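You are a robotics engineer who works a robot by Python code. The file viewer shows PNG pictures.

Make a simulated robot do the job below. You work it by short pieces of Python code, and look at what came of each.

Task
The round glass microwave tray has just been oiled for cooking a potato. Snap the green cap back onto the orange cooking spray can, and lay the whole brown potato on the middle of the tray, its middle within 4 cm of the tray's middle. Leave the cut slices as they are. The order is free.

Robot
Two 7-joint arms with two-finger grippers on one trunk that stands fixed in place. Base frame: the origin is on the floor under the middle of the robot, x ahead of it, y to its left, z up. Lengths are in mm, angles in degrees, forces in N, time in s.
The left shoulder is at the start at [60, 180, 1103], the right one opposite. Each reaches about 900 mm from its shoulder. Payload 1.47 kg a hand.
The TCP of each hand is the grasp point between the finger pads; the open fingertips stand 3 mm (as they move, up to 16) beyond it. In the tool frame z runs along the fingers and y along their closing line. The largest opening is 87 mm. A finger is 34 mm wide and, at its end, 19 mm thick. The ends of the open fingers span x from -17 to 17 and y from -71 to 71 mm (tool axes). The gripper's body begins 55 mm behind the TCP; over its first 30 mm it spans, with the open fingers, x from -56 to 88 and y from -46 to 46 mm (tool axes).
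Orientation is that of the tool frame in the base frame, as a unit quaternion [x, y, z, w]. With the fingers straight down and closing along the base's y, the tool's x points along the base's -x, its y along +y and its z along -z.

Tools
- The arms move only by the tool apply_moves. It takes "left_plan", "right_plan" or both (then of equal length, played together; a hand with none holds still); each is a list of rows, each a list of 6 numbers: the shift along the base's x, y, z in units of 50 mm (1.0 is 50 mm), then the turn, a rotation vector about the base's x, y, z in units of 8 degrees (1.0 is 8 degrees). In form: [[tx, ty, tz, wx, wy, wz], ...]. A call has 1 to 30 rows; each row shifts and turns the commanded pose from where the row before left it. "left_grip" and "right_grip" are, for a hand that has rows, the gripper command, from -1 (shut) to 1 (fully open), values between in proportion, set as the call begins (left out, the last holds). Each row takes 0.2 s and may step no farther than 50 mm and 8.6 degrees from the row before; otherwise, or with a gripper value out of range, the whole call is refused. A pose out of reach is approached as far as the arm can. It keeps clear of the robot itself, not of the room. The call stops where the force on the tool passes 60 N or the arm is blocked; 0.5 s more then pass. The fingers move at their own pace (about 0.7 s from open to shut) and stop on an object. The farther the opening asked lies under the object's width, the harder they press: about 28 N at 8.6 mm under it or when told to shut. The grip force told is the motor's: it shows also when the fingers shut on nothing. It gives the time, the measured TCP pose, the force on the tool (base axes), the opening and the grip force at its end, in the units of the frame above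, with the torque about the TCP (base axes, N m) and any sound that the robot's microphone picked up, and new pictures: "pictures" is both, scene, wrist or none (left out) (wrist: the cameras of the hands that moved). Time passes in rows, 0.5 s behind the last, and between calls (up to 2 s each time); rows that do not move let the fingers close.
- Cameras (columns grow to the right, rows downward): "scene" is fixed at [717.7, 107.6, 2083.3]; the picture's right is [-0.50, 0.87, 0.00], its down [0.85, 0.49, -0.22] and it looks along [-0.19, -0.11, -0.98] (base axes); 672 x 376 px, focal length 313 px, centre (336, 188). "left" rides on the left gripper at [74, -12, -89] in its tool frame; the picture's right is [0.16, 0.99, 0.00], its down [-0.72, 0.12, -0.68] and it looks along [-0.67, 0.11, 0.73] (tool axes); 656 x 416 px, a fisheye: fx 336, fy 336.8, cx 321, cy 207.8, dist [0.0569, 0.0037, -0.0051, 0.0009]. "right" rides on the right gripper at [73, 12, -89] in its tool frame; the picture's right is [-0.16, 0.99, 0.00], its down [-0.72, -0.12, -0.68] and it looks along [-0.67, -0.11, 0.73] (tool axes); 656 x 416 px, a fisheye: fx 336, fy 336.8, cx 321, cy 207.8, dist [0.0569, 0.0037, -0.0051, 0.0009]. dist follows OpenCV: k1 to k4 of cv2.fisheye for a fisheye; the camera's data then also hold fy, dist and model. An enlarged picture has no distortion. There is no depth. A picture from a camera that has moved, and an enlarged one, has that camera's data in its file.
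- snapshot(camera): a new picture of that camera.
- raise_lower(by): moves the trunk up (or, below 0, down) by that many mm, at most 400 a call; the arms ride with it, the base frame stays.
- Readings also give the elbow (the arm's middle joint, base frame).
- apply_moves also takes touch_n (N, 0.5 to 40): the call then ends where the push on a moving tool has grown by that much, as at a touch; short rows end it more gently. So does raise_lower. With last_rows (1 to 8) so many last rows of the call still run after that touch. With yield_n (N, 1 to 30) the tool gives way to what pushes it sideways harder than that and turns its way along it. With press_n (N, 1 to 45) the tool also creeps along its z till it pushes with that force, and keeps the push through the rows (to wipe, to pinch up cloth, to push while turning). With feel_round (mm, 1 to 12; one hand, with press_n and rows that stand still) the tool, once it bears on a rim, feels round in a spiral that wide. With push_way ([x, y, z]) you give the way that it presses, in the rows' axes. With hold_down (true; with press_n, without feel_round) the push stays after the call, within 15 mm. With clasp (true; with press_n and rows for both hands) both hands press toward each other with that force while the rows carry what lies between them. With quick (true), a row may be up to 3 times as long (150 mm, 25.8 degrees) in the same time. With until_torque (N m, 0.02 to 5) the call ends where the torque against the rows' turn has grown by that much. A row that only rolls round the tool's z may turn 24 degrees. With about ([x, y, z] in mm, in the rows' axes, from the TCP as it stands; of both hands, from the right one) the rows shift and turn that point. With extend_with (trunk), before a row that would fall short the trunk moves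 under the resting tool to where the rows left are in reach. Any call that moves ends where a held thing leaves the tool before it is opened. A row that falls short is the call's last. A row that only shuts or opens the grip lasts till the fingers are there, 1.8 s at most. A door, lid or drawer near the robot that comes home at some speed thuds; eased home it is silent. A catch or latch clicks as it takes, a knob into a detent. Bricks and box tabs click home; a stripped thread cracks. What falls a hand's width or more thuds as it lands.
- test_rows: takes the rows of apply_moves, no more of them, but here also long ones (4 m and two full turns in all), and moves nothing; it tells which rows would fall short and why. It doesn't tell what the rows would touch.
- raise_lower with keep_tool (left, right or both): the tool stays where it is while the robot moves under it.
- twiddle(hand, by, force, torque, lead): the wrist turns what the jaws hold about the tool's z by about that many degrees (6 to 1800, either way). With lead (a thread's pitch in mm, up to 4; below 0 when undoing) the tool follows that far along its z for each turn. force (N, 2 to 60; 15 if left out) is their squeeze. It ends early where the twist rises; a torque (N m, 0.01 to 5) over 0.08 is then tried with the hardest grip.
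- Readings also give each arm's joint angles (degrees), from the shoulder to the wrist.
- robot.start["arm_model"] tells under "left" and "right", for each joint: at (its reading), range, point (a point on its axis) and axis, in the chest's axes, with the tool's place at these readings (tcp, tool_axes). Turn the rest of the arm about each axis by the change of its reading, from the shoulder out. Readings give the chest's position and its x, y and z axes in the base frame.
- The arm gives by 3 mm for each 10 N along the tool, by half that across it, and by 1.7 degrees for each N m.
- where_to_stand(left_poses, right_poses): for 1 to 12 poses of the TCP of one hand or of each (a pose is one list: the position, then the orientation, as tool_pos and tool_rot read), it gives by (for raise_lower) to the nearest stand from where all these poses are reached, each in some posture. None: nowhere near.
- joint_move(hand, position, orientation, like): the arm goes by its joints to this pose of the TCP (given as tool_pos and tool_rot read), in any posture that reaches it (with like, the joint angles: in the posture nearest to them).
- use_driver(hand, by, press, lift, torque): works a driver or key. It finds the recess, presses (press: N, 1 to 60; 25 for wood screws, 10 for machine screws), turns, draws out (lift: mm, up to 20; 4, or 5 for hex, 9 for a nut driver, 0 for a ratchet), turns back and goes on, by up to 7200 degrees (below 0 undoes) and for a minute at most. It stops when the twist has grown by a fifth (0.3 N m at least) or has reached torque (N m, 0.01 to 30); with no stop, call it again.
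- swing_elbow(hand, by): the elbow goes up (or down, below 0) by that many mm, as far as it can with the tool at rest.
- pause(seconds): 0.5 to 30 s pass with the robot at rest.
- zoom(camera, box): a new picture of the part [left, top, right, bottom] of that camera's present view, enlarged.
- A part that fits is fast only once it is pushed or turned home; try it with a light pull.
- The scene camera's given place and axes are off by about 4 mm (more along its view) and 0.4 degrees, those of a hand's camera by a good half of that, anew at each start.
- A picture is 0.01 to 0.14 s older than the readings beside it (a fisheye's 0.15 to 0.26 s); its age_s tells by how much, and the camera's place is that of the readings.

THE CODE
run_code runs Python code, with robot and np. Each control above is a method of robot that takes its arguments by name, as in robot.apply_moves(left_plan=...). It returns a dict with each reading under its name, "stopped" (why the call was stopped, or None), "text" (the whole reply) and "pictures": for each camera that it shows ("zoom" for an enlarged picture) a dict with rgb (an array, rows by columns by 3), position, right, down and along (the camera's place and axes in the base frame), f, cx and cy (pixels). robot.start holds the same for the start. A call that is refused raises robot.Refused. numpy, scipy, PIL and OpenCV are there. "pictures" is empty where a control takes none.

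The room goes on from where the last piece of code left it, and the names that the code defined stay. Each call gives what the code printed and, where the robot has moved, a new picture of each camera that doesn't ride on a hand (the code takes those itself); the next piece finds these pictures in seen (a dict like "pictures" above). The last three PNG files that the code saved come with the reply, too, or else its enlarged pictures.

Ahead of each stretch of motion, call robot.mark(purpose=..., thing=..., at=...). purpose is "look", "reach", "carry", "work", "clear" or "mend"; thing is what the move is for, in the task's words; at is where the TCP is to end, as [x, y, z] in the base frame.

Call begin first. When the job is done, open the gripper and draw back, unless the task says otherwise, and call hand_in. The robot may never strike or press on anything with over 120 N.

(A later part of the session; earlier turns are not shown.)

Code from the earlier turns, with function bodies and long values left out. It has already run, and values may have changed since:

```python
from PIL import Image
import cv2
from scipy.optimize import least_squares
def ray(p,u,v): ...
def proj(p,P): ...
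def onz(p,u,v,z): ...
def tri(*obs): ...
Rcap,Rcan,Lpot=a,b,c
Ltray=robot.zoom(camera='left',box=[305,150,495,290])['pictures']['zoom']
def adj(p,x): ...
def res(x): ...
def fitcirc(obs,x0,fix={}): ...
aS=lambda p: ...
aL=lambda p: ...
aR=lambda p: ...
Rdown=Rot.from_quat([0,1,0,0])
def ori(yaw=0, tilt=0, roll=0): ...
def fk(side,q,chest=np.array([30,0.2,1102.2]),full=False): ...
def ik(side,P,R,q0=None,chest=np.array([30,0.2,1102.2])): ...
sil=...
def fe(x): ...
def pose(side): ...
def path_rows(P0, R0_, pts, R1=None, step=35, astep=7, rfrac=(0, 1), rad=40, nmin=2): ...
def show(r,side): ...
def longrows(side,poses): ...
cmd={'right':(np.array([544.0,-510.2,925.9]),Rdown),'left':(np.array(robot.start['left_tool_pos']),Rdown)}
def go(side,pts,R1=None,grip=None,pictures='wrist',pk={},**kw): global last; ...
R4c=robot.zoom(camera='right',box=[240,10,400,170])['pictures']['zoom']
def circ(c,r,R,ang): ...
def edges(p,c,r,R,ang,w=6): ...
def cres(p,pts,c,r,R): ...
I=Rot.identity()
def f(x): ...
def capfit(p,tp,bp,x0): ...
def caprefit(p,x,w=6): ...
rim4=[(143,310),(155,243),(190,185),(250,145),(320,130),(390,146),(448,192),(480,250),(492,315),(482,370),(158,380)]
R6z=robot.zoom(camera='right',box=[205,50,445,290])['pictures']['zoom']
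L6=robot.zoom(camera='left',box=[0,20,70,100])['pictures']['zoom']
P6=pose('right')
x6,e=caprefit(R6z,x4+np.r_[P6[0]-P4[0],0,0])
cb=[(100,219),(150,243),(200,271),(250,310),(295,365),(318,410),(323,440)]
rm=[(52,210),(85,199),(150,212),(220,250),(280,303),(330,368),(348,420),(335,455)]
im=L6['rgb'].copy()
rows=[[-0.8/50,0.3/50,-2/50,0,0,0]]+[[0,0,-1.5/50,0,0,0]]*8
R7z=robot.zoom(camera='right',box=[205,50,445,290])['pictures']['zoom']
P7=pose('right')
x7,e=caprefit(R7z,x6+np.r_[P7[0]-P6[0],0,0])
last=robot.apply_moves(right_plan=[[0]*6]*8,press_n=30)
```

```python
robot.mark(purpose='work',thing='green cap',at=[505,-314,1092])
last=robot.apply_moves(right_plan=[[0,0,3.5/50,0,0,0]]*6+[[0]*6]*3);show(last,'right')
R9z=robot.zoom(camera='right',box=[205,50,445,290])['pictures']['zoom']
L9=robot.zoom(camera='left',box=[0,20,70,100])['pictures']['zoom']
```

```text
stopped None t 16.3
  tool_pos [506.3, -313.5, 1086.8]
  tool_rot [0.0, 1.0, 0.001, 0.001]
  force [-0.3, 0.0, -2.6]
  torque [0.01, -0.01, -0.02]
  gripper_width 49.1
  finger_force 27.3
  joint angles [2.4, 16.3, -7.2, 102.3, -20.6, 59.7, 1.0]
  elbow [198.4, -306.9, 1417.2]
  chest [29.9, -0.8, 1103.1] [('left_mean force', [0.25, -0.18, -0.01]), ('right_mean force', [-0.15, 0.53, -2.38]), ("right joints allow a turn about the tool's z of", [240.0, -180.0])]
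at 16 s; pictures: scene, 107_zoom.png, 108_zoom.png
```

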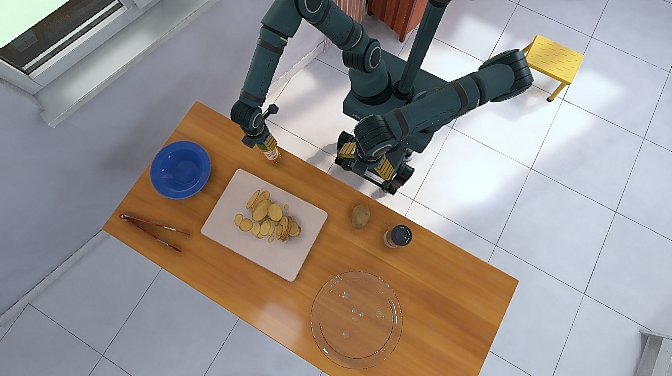

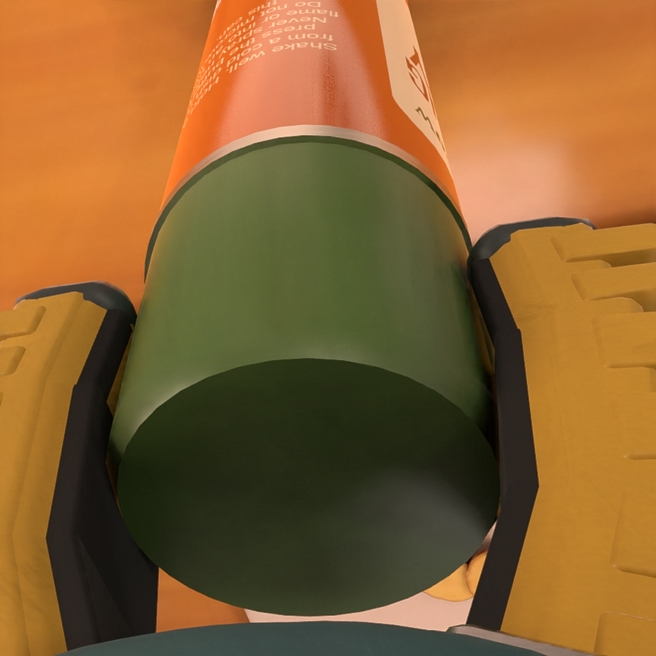

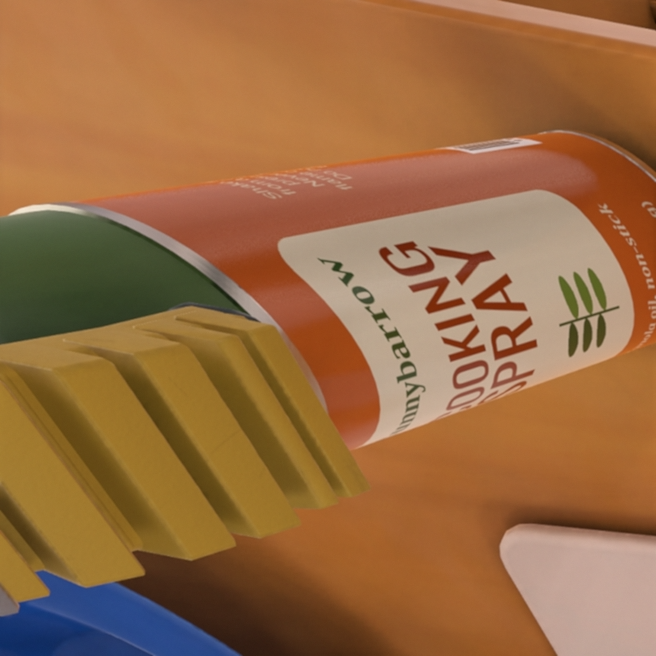

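```python
robot.mark(purpose='carry',thing='orange cooking spray can',at=[506,-313.5,1077])
last=robot.apply_moves(right_plan=[[0,0,-2.5/50,0,0,0]]*6,touch_n=4);show(last,'right')
L10=robot.zoom(camera='left',box=[0,20,70,100])['pictures']['zoom']
```

```text
stopped stopped in row 6 (right hand): the force on the tool changed by as much as was asked; the commanded pose now lies on the row's line, as far along as the tool got t 18.1
  tool_pos [506.2, -314.1, 1077.9]
  tool_rot [0.0, 1.0, 0.0, 0.001]
  force [-0.7, -0.2, -0.1]
  torque [-0.03, -0.06, 0.0]
  gripper_width 49.1
  finger_force 27.4
  joint angles [2.7, 16.9, -7.4, 103.2, -20.8, 58.2, 1.1]
  elbow [201.7, -307.3, 1415.1]
  chest [29.7, -0.7, 1103.1] [("right joints allow a turn about the tool's z of", [240.0, -180.0]), ('stopped in row 6 (right hand)', "the force on the tool changed by as much as was asked; the commanded pose now lies on the row's line, as far along as the tool got")]
at 18 s; pictures: scene, 111_zoom.png
```

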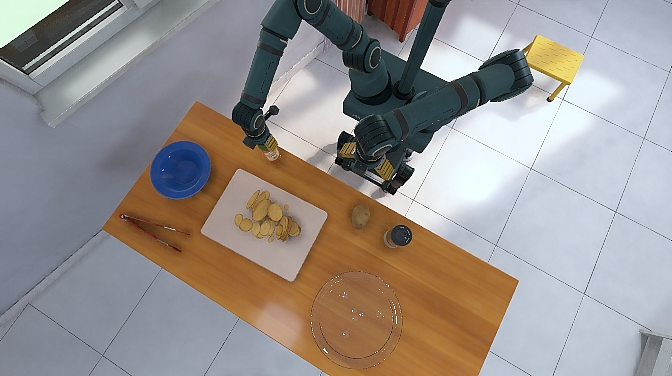

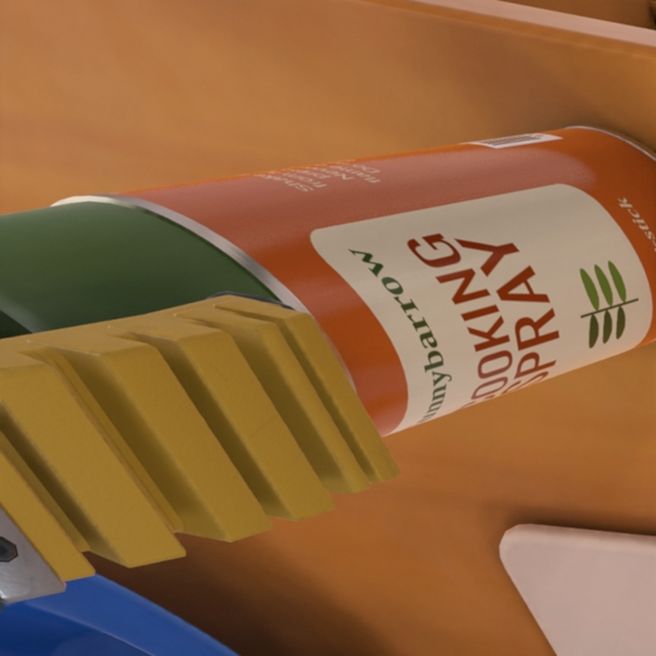

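```python
robot.mark(purpose='clear',thing='green cap',at=[440,-345,1190])
last=robot.apply_moves(right_plan=[[0]*6],right_grip=1);print(last['right_gripper_width'])
cmd['right']=(pose('right')[0],Rdown)
if last['right_gripper_width']>80:
    r=go('right',[[506,-314,1150],[440,-345,1190]],None,pk=dict(rad=30))
    Rf=robot.zoom(camera='right',box=[280,30,450,200])['pictures']['zoom']
def clear(q,chest=np.array([30,0.2,1102.2])):
    P,R,pts=fk('left',q,chest,True);segs=[(pts[3],pts[5]),(pts[4],pts[5]),(pts[5],P)];out=[]
    for a,b in segs:
        Q=a+np.linspace(0,1,50)[:,None]*(b-a)
        dr=np.maximum(0,np.hypot(Q[:,0]-553,Q[:,1]-245.4)-36);dz=np.maximum(0,Q[:,2]-1068)
        out.append(round(float(np.hypot(dr,dz).min())))
    return out,pts[3].round(0).tolist(),pts[5].round(0).tolist()
for t in (33,36,40,44):
  for yaw in (8,20):
    for cz in (1102,1160):
        q,e=ik('left',np.array([850,260,932]),ori(yaw,t),chest=np.array([30,0,cz]));print(t,yaw,cz,e,q[3],clear(q,np.array([30,0,cz])))
```

```text
87.2
stopped None t 20.4
  tool_pos [443.0, -343.7, 1190.4]
  tool_rot [0.0, 1.0, 0.0, 0.002]
  force [-0.7, 0.2, 0.4]
  torque [0.0, -0.02, -0.01]
  gripper_width 87.2
  finger_force 0.1
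  joint angles [1.8, 2.1, -7.2, 101.7, -20.3, 73.8, -3.6]
  elbow [108.0, -306.7, 1440.3]
  chest [29.7, -0.8, 1103.1] [("right joints allow a turn about the tool's z of", [170.0, -170.0])]
33 8 1102 0.0 35.7 ([58, 73, 159], [416.0, 236.0, 1165.0], [746.0, 245.0, 1093.0])
33 8 1160 0.0 33.0 ([67, 82, 159], [421.0, 234.0, 1185.0], [746.0, 245.0, 1093.0])
33 20 1102 0.0 32.6 ([57, 74, 165], [420.0, 216.0, 1158.0], [751.0, 225.0, 1093.0])
33 20 1160 0.0 29.5 ([66, 82, 166], [424.0, 214.0, 1177.0], [751.0, 224.0, 1093.0])
36 8 1102 0.0 41.5 ([59, 73, 150], [413.0, 240.0, 1179.0], [738.0, 245.0, 1087.0])
36 8 1160 0.0 39.1 ([68, 82, 150], [419.0, 237.0, 1200.0], [738.0, 244.0, 1088.0])
36 20 1102 0.0 38.9 ([60, 75, 157], [417.0, 215.0, 1174.0], [744.0, 221.0, 1087.0])
36 20 1160 0.0 36.2 ([69, 84, 157], [423.0, 213.0, 1194.0], [744.0, 222.0, 1087.0])
40 8 1102 0.0 47.6 ([58, 71, 139], [409.0, 240.0, 1193.0], [728.0, 242.0, 1080.0])
40 8 1160 0.0 45.1 ([66, 78, 139], [417.0, 237.0, 1214.0], [728.0, 242.0, 1079.0])
40 20 1102 0.0 45.2 ([61, 75, 147], [414.0, 210.0, 1189.0], [734.0, 217.0, 1079.0])
40 20 1160 0.0 42.5 ([69, 83, 147], [422.0, 206.0, 1209.0], [734.0, 218.0, 1080.0])
44 8 1102 0.0 52.4 ([53, 65, 129], [407.0, 236.0, 1204.0], [718.0, 241.0, 1070.0])
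44 8 1160 0.0 49.8 ([61, 73, 129], [417.0, 231.0, 1224.0], [718.0, 241.0, 1070.0])
44 20 1102 0.0 50.1 ([59, 72, 138], [412.0, 199.0, 1199.0], [724.0, 214.0, 1070.0])
44 20 1160 0.0 47.4 ([67, 80, 138], [421.0, 193.0, 1218.0], [724.0, 214.0, 1071.0])
at 20 s; pictures: scene, 115_zoom.png
```

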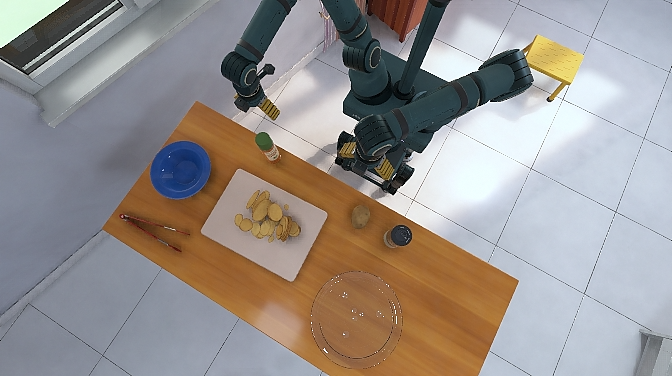

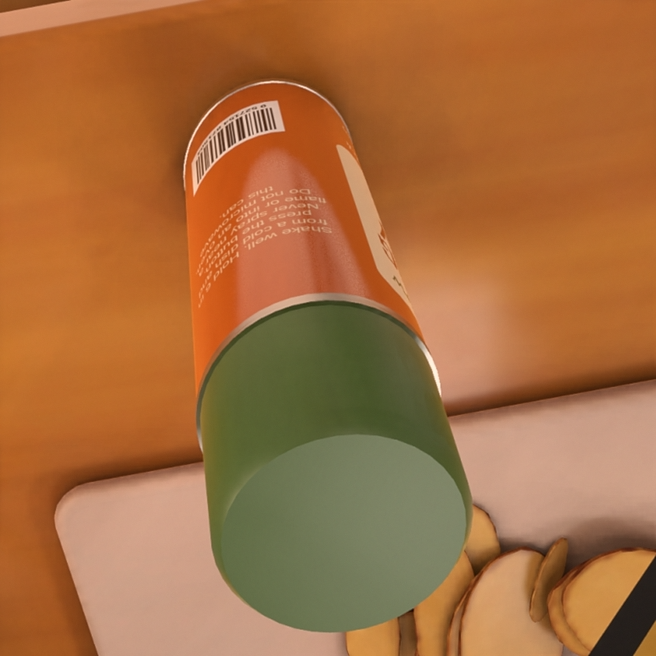

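```python
T=38;Rg=ori(13,T);G=np.array([546,100.6,923.]);dz=Rg.apply([0,0,1])
t=robot.test_rows(left_plan=longrows('left',[(G-130*dz,Rg),(G,Rg),([565,100,990],Rg),([780,115,1040],Rg),([858,260,1010],ori(10,T)),([858,260,929],ori(10,T))]))['text'];print(t)
if 'every row' in t:
    robot.mark(purpose='reach',thing='whole brown potato',at=G.tolist())
    r=go('left',[G-140*dz,G-75*dz],Rg,grip=1,pk=dict(rfrac=(0,.85),rad=50))
    L11=r['pictures']['left'];Image.fromarray(L11['rgb']).resize((1312,832),Image.LANCZOS).save('L11.png')
    uv=proj(L11,G)[0];print(uv)
    y0=max(0,int(uv[1]-120));L11z=robot.zoom(camera='left',box=[int(uv[0]-120),y0,int(uv[0]+120),y0+240])['pictures']['zoom'];Image.fromarray(L11z['rgb']).save('L11z.png')
```

```text
every row is in reach
stopped None t 23.1
  tool_pos [498.8, 89.5, 982.2]
  tool_rot [-0.107, 0.94, 0.036, 0.323]
  force [-0.6, 0.3, -0.8]
  torque [0.02, 0.01, 0.0]
  gripper_width 87.0
  finger_force 0.0
  joint angles [-32.9, 30.2, -14.2, 133.3, -109.6, 31.7, 133.4]
  elbow [246.0, 181.8, 1418.3]
  chest [29.7, -0.7, 1103.1] [("left joints allow a turn about the tool's z of", [360.0, -40.0])]
[318.91122952  99.74474845]
at 23 s; pictures: scene, L11.png, L11z.png
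```

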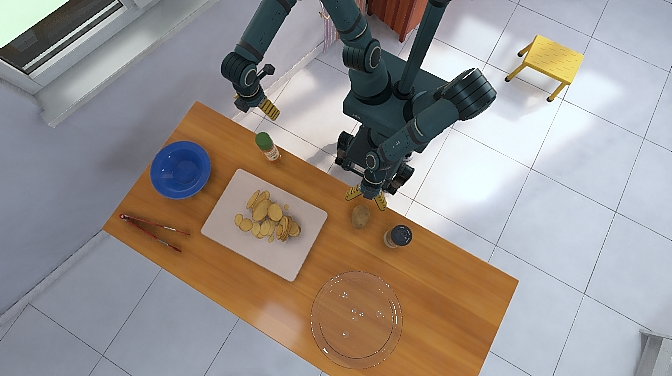

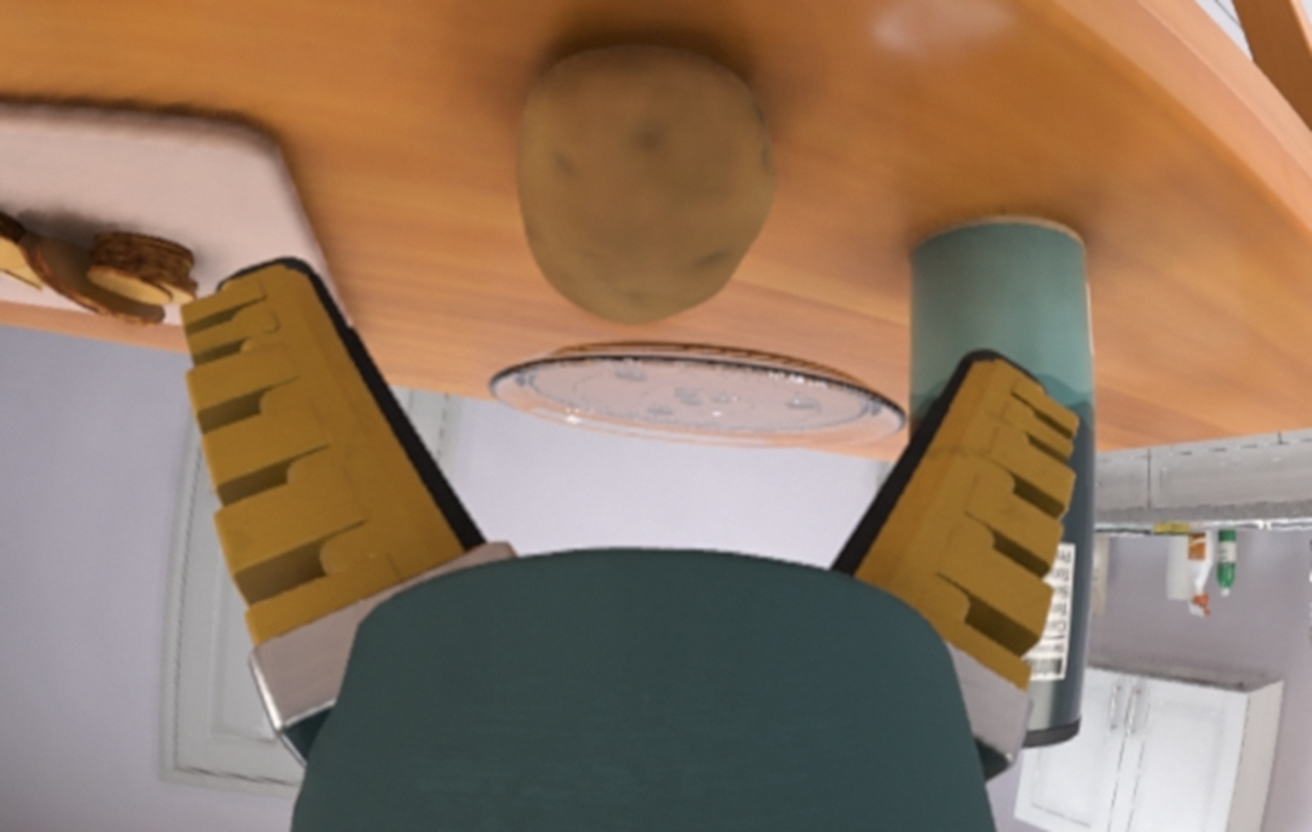

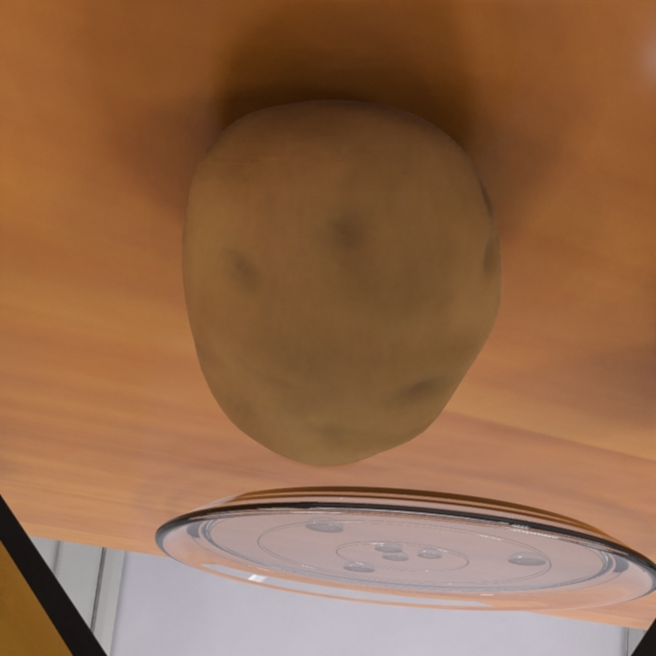

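```python
sil=sil[:3]+[(L11z,[(183,250),(190,185),(215,138),(260,108),(335,99),(410,113),(465,150),(490,205),(501,290),(480,355),(440,415),(385,450),(322,465),(270,448),(220,408),(195,340)])]
s=least_squares(fe,[545,100,920,45,33,25,5]);print(s.x.round(1).tolist(),np.std(s.fun))
print('A',tri((Lpot,299,203),(L11z,344,231)),'B',tri((Lpot,233,263),(L11z,243,268)),'C',tri((Lpot,385,337),(L11z,425,388)))
print('t1',tri((Ltray,202,306),(L11z,324,526)),'t2',tri((Ltray,416,326),(L11z,528,559)),'t3',tri((Ltray,255,435),(L11z,359,567)))
yv=Rg.apply([0,1,0])
for p,pts in sil[::2]:
    Q=np.array([onz(p,u,v,924) for u,v in pts])-G;xv=np.cross(yv,[0,0,1])
    print([(round(q@xv),round(q@yv)) for q in Q])
```

```text
[545.7, 100.8, 921.0, 48.3, 33.9, 32.2, 14.7] 0.9688033329474555
A (array([504.5,  88.8, 931.2]), [0.1, 0.1]) B (array([519.8,  75.6, 933.7]), [0.1, 0.1]) C (array([527.7, 115.5, 943.5]), [0.5, 0.5])
t1 (array([811.1, 190.2, 907.3]), [0.3, 0.3]) t2 (array([808.4, 324.8, 905.6]), [0.1, 0.1]) t3 (array([925. , 257.2, 905.9]), [0.1, 0.1])
[(-16, -33), (-31, -30), (-40, -23), (-46, -10), (-48, 4), (-43, 17), (-32, 26), (-14, 33), (6, 32), (27, 29), (44, 16), (49, -5), (42, -20), (25, -29), (4, -32)]
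[(28, -27), (-3, -33), (-26, -30), (-42, -12), (-43, 11), (-36, 24), (-13, 33), (16, 33), (36, 22), (45, 6), (44, -15)]
at 23 s; pictures: none, as the robot has not moved
```

```python
robot.mark(purpose='reach',thing='whole brown potato',at=[544,100.3,922])
r=go('left',[[545,100.3,922]],None,pk=dict(step=20),pictures=None)
if r['stopped'] is None and np.linalg.norm(r['left_force'])<5:
    last=robot.apply_moves(left_plan=[[0]*6],left_grip=-1,pictures='wrist');show(last,'left')
    L12=last['pictures']['left'];Image.fromarray(L12['rgb']).resize((1312,832),Image.LANCZOS).save('L12.png')
    P12=pose('left')
    S12=robot.zoom(camera='scene',box=[310,165,430,255])['pictures']['zoom'];Image.fromarray(S12['rgb']).save('S12.png')
```

```text
stopped None t 24.7
  tool_pos [544.8, 99.1, 921.4]
  tool_rot [-0.107, 0.94, 0.036, 0.323]
  force [-0.1, 0.0, 0.5]
  torque [0.0, 0.0, 0.0]
  gripper_width 87.0
  finger_force 0.1
  joint angles [-25.1, 41.2, -13.1, 126.1, -123.1, 31.2, 143.6]
  elbow [304.2, 165.6, 1373.2]
  chest [29.9, -0.5, 1102.7] [("left joints allow a turn about the tool's z of", [360.0, -40.0])]
stopped None t 25.8
  tool_pos [544.7, 99.1, 921.5]
  tool_rot [-0.108, 0.939, 0.037, 0.324]
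  force [-0.2, -0.6, -0.2]
  torque [-0.03, -0.01, -0.01]
  gripper_width 65.2
  finger_force 24.2
  joint angles [-25.0, 41.2, -13.0, 126.1, -123.1, 31.2, 143.6]
  elbow [304.2, 165.6, 1373.2]
  chest [29.8, -0.7, 1102.7] [('left_mean force', [-0.06, -0.08, -0.12]), ('right_mean force', [0.16, -0.12, -0.07]), ("left joints allow a turn about the tool's z of", [360.0, -40.0])]
at 26 s; pictures: scene, L12.png, S12.png
```

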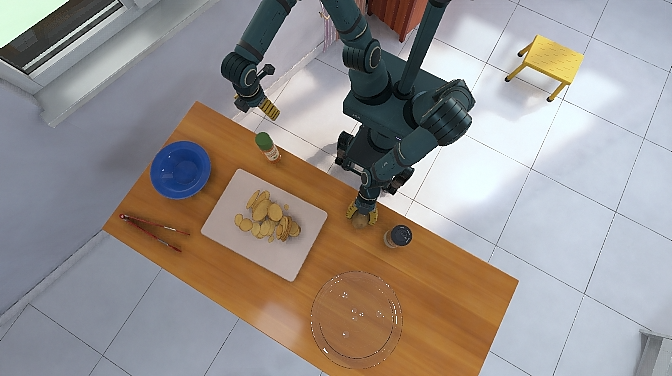

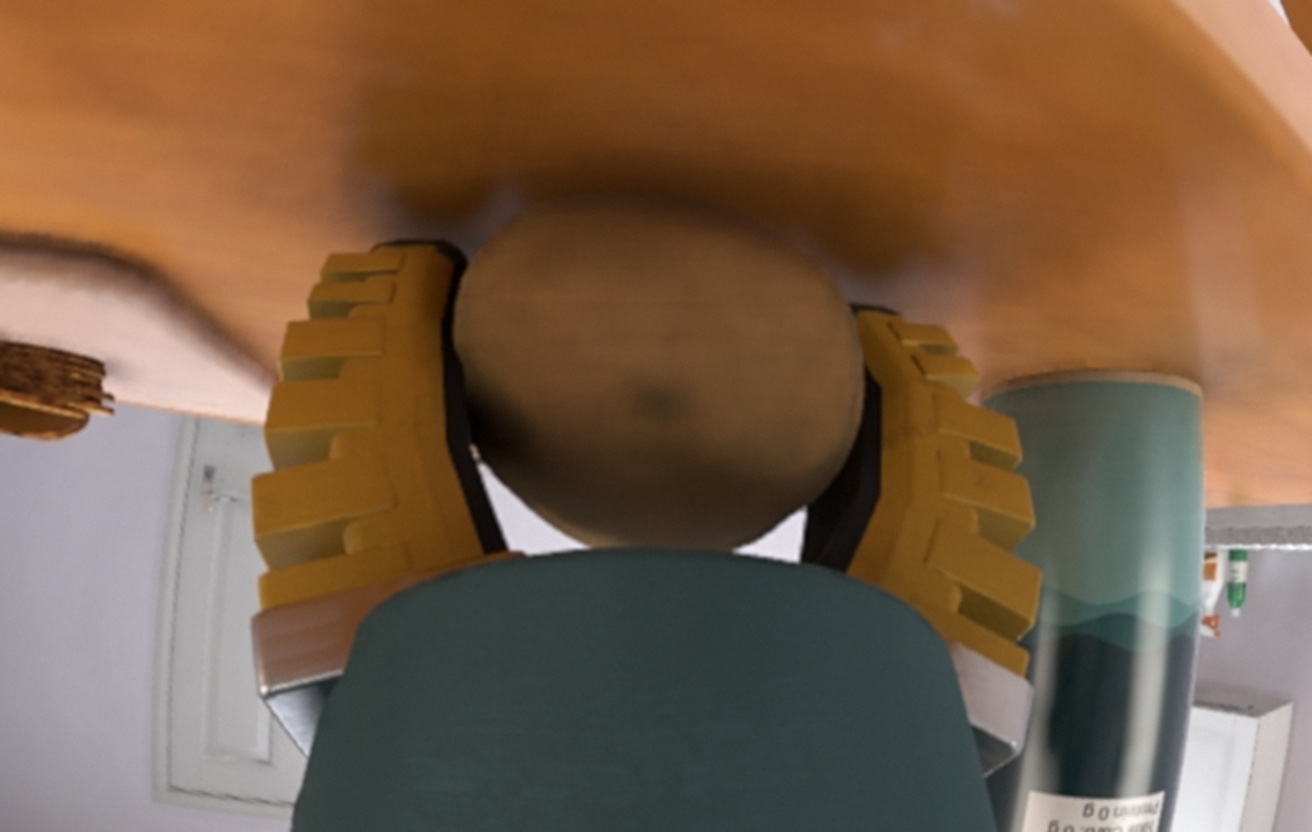

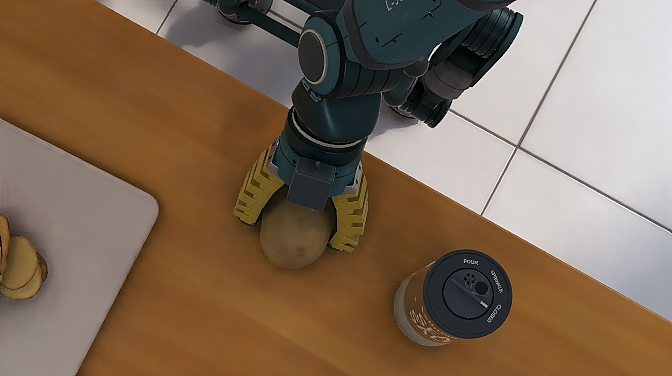

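```python
pts=[[552,100,1000],[790,120,1020],[856,259,1000]]
rows=path_rows(*cmd['left'],pts,ori(11,T),step=28,rad=60)
t=robot.test_rows(left_plan=rows)['text'];print(len(rows),t)
if 'every row' in t:
    robot.mark(purpose='carry',thing='whole brown potato',at=[858,260,929])
    r=go('left',pts,ori(11,T),pk=dict(step=28,rad=60))
    L13=r['pictures']['left'];Image.fromarray(L13['rgb']).resize((1312,832),Image.LANCZOS).save('L13.png')
    S13=robot.zoom(camera='scene',box=[250,200,480,376])['pictures']['zoom'];Image.fromarray(S13['rgb']).save('S13.png')
    q=r['left_joint angles'];ch=np.array(r['chest position']);print(clear(q,ch))
    q2,e=ik('left',np.array([858,260,929]),ori(11,T),q,ch);print(q2,e,clear(q2,ch))
```

```text
18 every row is in reach
stopped None t 29.8
  tool_pos [854.8, 258.9, 1000.6]
  tool_rot [-0.093, 0.941, 0.03, 0.323]
  force [0.7, 1.0, -1.2]
  torque [0.01, 0.01, 0.01]
  gripper_width 65.2
  finger_force 24.1
  joint angles [6.5, 65.4, 10.6, 40.3, -46.6, 40.4, 25.9]
  elbow [406.8, 252.3, 1202.6]
  chest [29.9, -0.5, 1103.6] [("left joints allow a turn about the tool's z of", [200.0, -160.0])]
([107, 119, 173], [405.0, 250.0, 1203.0], [739.0, 235.0, 1154.0])
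[  8.1  71.5   8.9  39.2 -48.   34.7  27.6] 0.0 ([50, 64, 153], [414.0, 249.0, 1164.0], [742.0, 237.0, 1081.0])
at 30 s; pictures: scene, L13.png, S13.png
```

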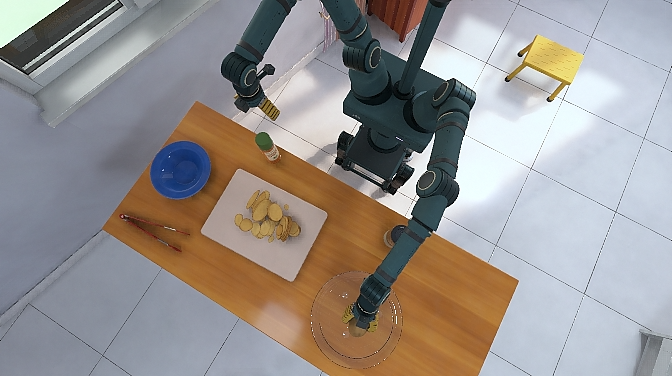

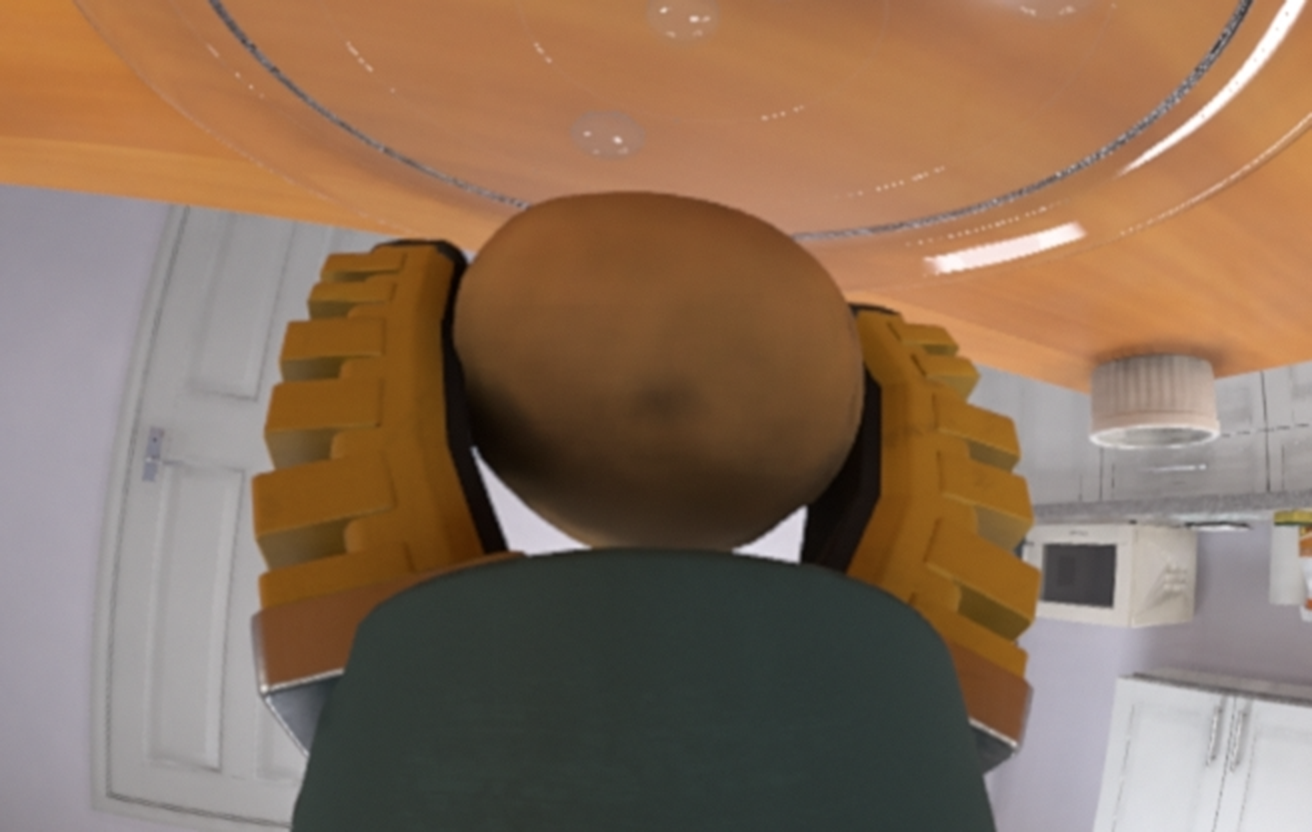

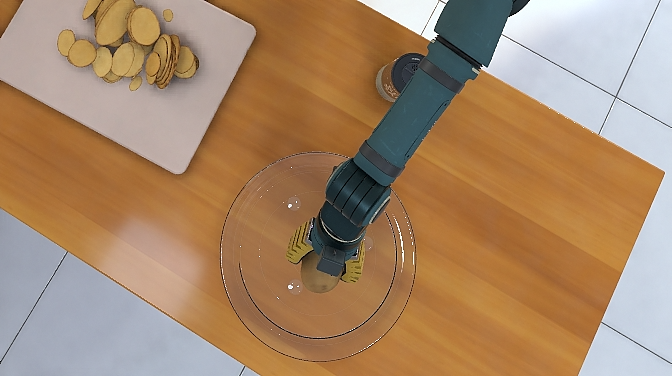

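```python
robot.mark(purpose='carry',thing='whole brown potato',at=[858,261,928])
r=go('left',[[858,261,947]],None,pk=dict(step=20),pictures=None)
q=r['left_joint angles'];ch=np.array(r['chest position']);c=clear(q,ch);print(c)
if r['stopped'] is None and c[0][1]>62:
    r=go('left',[[858,261,920]],None,pk=dict(step=3),touch_n=2.5)
    L14=r['pictures']['left'];Image.fromarray(L14['rgb']).resize((1312,832),Image.LANCZOS).save('L14.png')
    Rv=robot.zoom(camera='right',box=[536,120,656,280])['pictures']['zoom'];Image.fromarray(Rv['rgb']).save('Rv.png')
```

```text
stopped None t 31.1
  tool_pos [855.5, 261.2, 947.7]
  tool_rot [-0.093, 0.941, 0.03, 0.323]
  force [-0.4, 0.8, -2.4]
  torque [-0.02, 0.03, 0.02]
  gripper_width 65.2
  finger_force 23.9
  joint angles [7.5, 69.4, 8.4, 40.8, -47.2, 35.4, 27.9]
  elbow [411.4, 251.0, 1176.5]
  chest [30.0, -0.7, 1103.6] [("left joints allow a turn about the tool's z of", [200.0, -170.0])]
([65, 78, 154], [411.0, 249.0, 1177.0], [740.0, 236.0, 1098.0])
stopped stopped in row 8 (left hand): the force on the tool changed by as much as was asked; the commanded pose now lies on the row's line, as far along as the tool got t 33.2
  tool_pos [857.6, 260.7, 931.8]
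  tool_rot [-0.093, 0.941, 0.031, 0.324]
  force [0.5, 0.2, -0.2]
  torque [-0.05, -0.01, -0.02]
  gripper_width 65.2
  finger_force 23.9
  joint angles [7.8, 71.2, 8.2, 39.5, -47.1, 34.6, 27.7]
  elbow [412.6, 248.1, 1163.8]
  chest [29.8, -0.7, 1103.5] [("left joints allow a turn about the tool's z of", [200.0, -170.0]), ('stopped in row 8 (left hand)', "the force on the tool changed by as much as was asked; the commanded pose now lies on the row's line, as far along as the tool got")]
at 33 s; pictures: scene, L14.png, Rv.png
```

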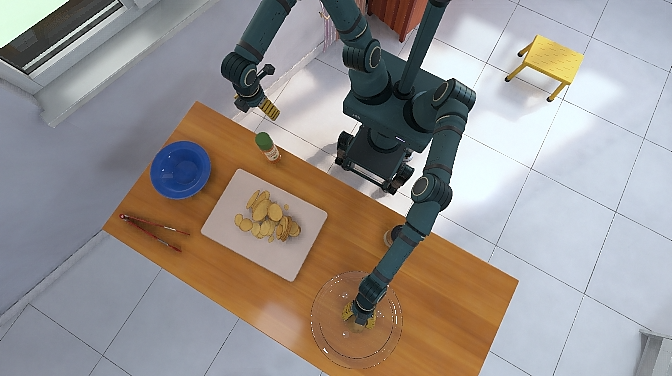

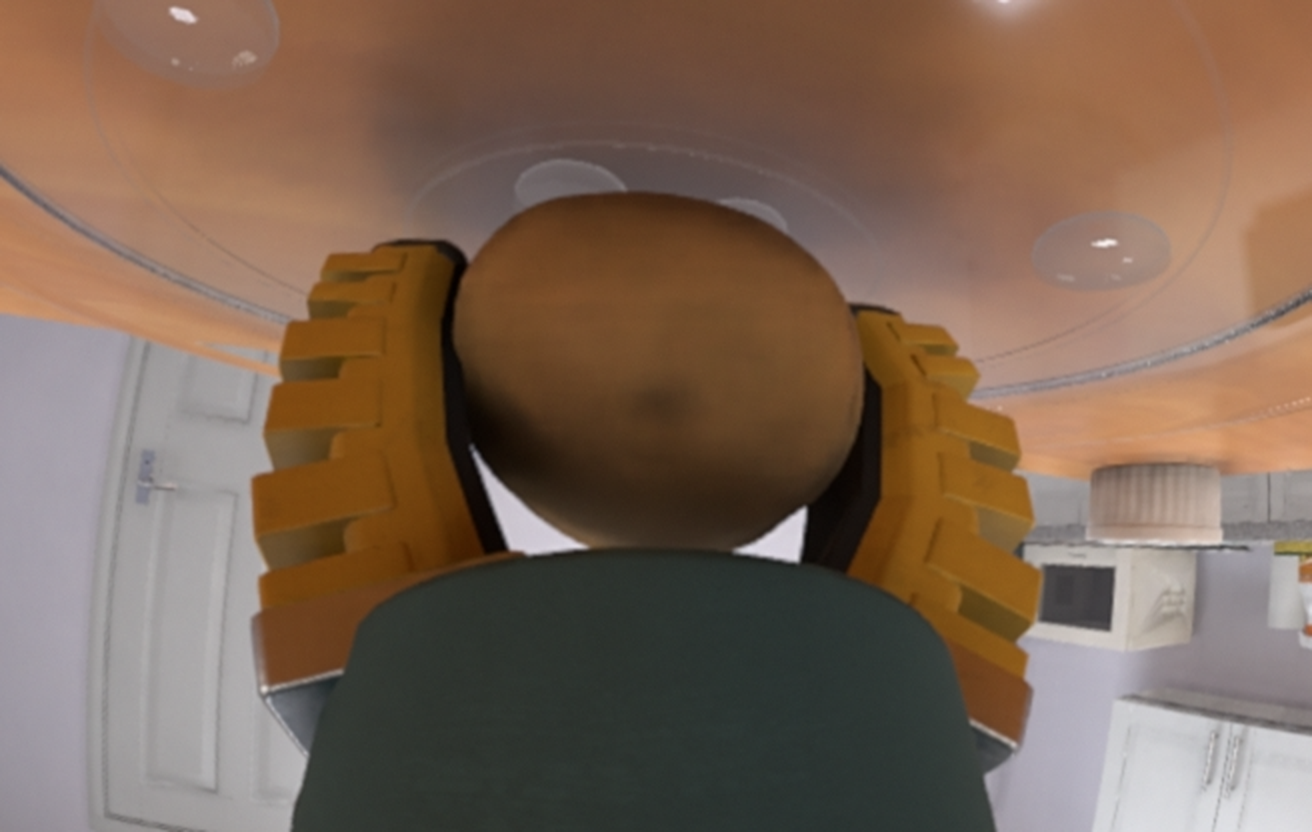

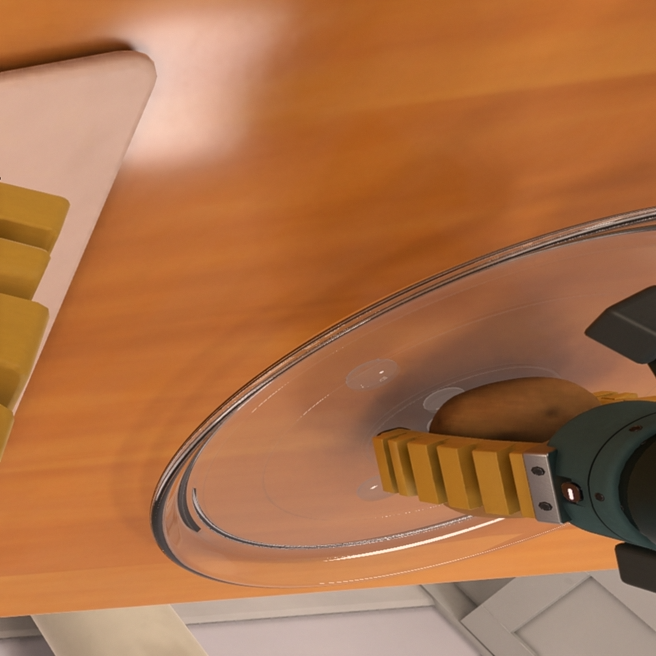

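```python
robot.mark(purpose='clear',thing='whole brown potato',at=[720,215,1150])
last=robot.apply_moves(left_plan=[[0]*6],left_grip=1);print(last['left_gripper_width'],last['text'][-120:])
if last['left_gripper_width']>82:
    P,R=cmd['left']
    r=go('left',[P-85*R.apply([0,0,1]),[720,215,1150]],None,pk=dict(step=30))
    Sf=robot.zoom(camera='scene',box=[270,256,450,376])['pictures']['zoom']
    Sc=robot.zoom(camera='scene',box=[200,110,312,180])['pictures']['zoom']
    Sp=robot.zoom(camera='scene',box=[180,150,442,297])['pictures']['zoom']
```

```text
87.3 p): [-103.0, 127.0]
chest position: [29.8, -0.7, 1103.6]
chest axes: [[1.0, 0.0, 0.0], [0.0, 1.0, 0.0], [0.0, 0.0, 1.0]]
stopped None t 36.6
  tool_pos [719.8, 215.4, 1149.7]
  tool_rot [-0.094, 0.941, 0.031, 0.324]
  force [-0.3, 0.7, 0.0]
  torque [-0.01, 0.01, 0.03]
  gripper_width 87.3
  finger_force 0.0
  joint angles [-4.9, 31.7, 1.4, 81.9, -47.7, 37.6, 41.5]
  elbow [280.1, 259.2, 1383.5]
  chest [29.7, -0.7, 1103.6] [("left joints allow a turn about the tool's z of", [220.0, -200.0])]
at 37 s; pictures: scene, 135_zoom.png, 136_zoom.png, 137_zoom.png
```

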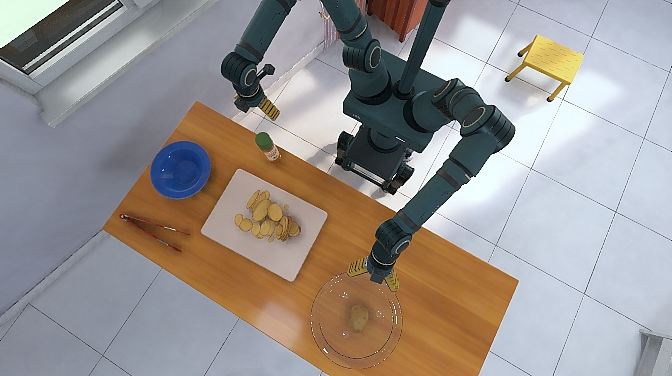

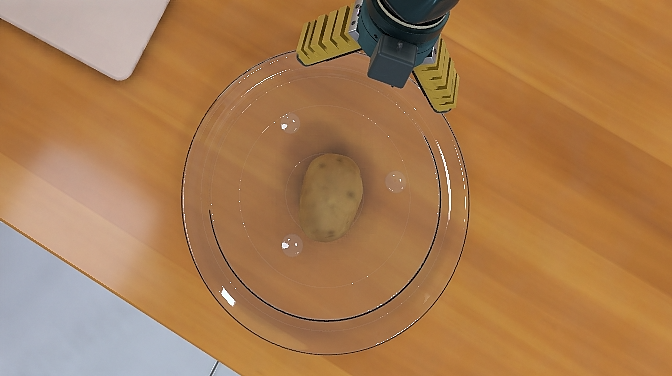

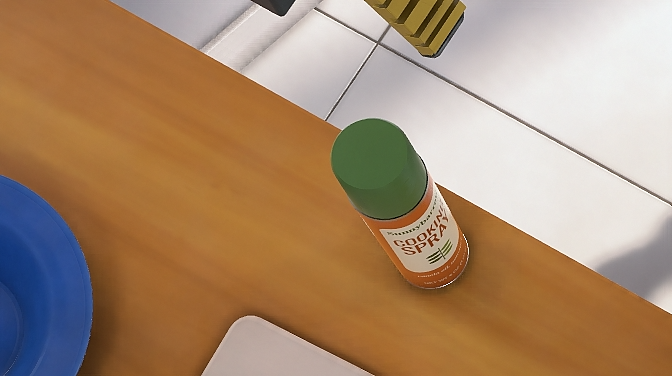

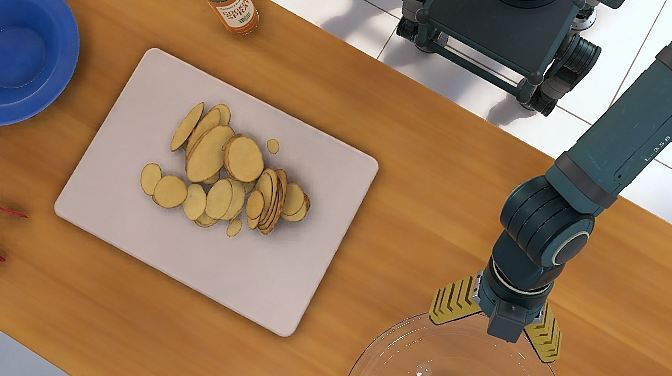

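```python
tc,_=fitcirc([(aS(Sf),[(181,200),(468,205),(325,355),(222,94),(428,310),(225,315)])],[860,262,916,160],{2:916})
pc=onz(aS(Sf),331,197,932);print(tc,pc,np.linalg.norm(tc[:2]-pc[:2]))
Rn=robot.snapshot(camera='right')['pictures']['right'];print(proj(Rn,[[553,245,900],[553,215,900],[553,245,1064]]))
Ln=robot.snapshot(camera='left')['pictures']['left']
a=robot.zoom(camera='right',box=[556,30,656,180])['pictures']['zoom']
im=a['rgb'].copy()
for z in (898,980,1064):
    for u,v in proj(aR(a),circ([553.1,245.4,z],34.7,I,np.arange(0,360,10.))):
        if abs(u)<5000 and abs(v)<5000: cv2.circle(im,(int(u),int(v)),1,(0,255,255),-1)
Image.fromarray(im).save('sh.png')
b=robot.zoom(camera='scene',box=[330,190,442,260])['pictures']['zoom'];Image.fromarray(b['rgb']).save('sh2.png')
```

```text
[866.9 262.6 916.  159.8] [859.77013349 266.73947099 932.        ] 8.244405169733787
[[687.45932882  89.52822951]
 [677.21454289  89.02530614]
 [761.10703463 148.01049216]]
at 37 s; pictures: sh.png, sh2.png
```

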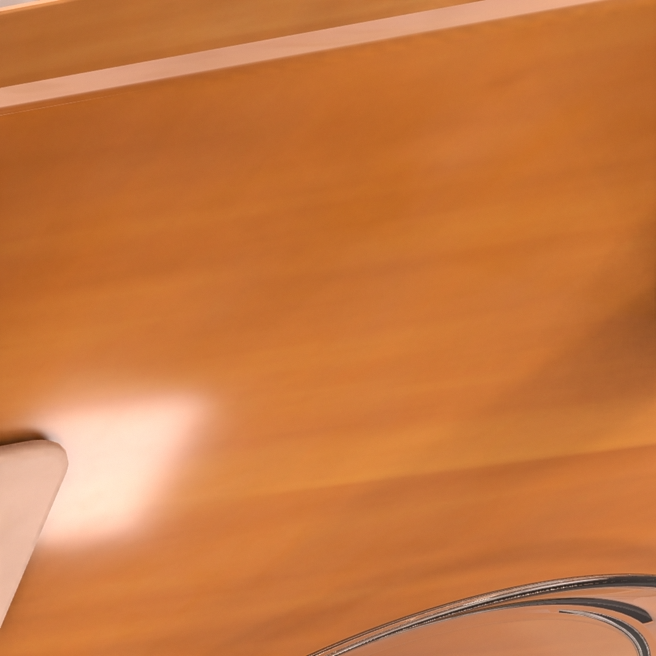

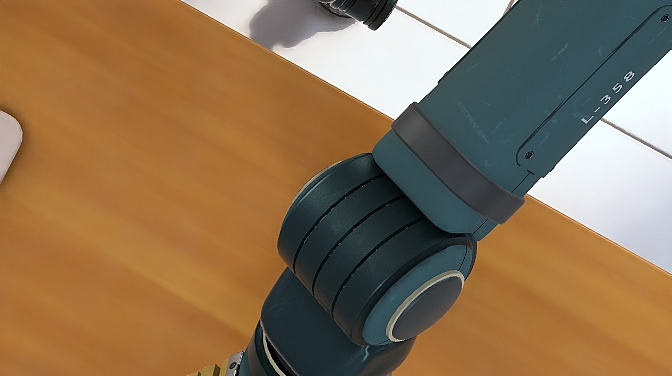

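Request:
hand_in()

```text
Handed in.
```

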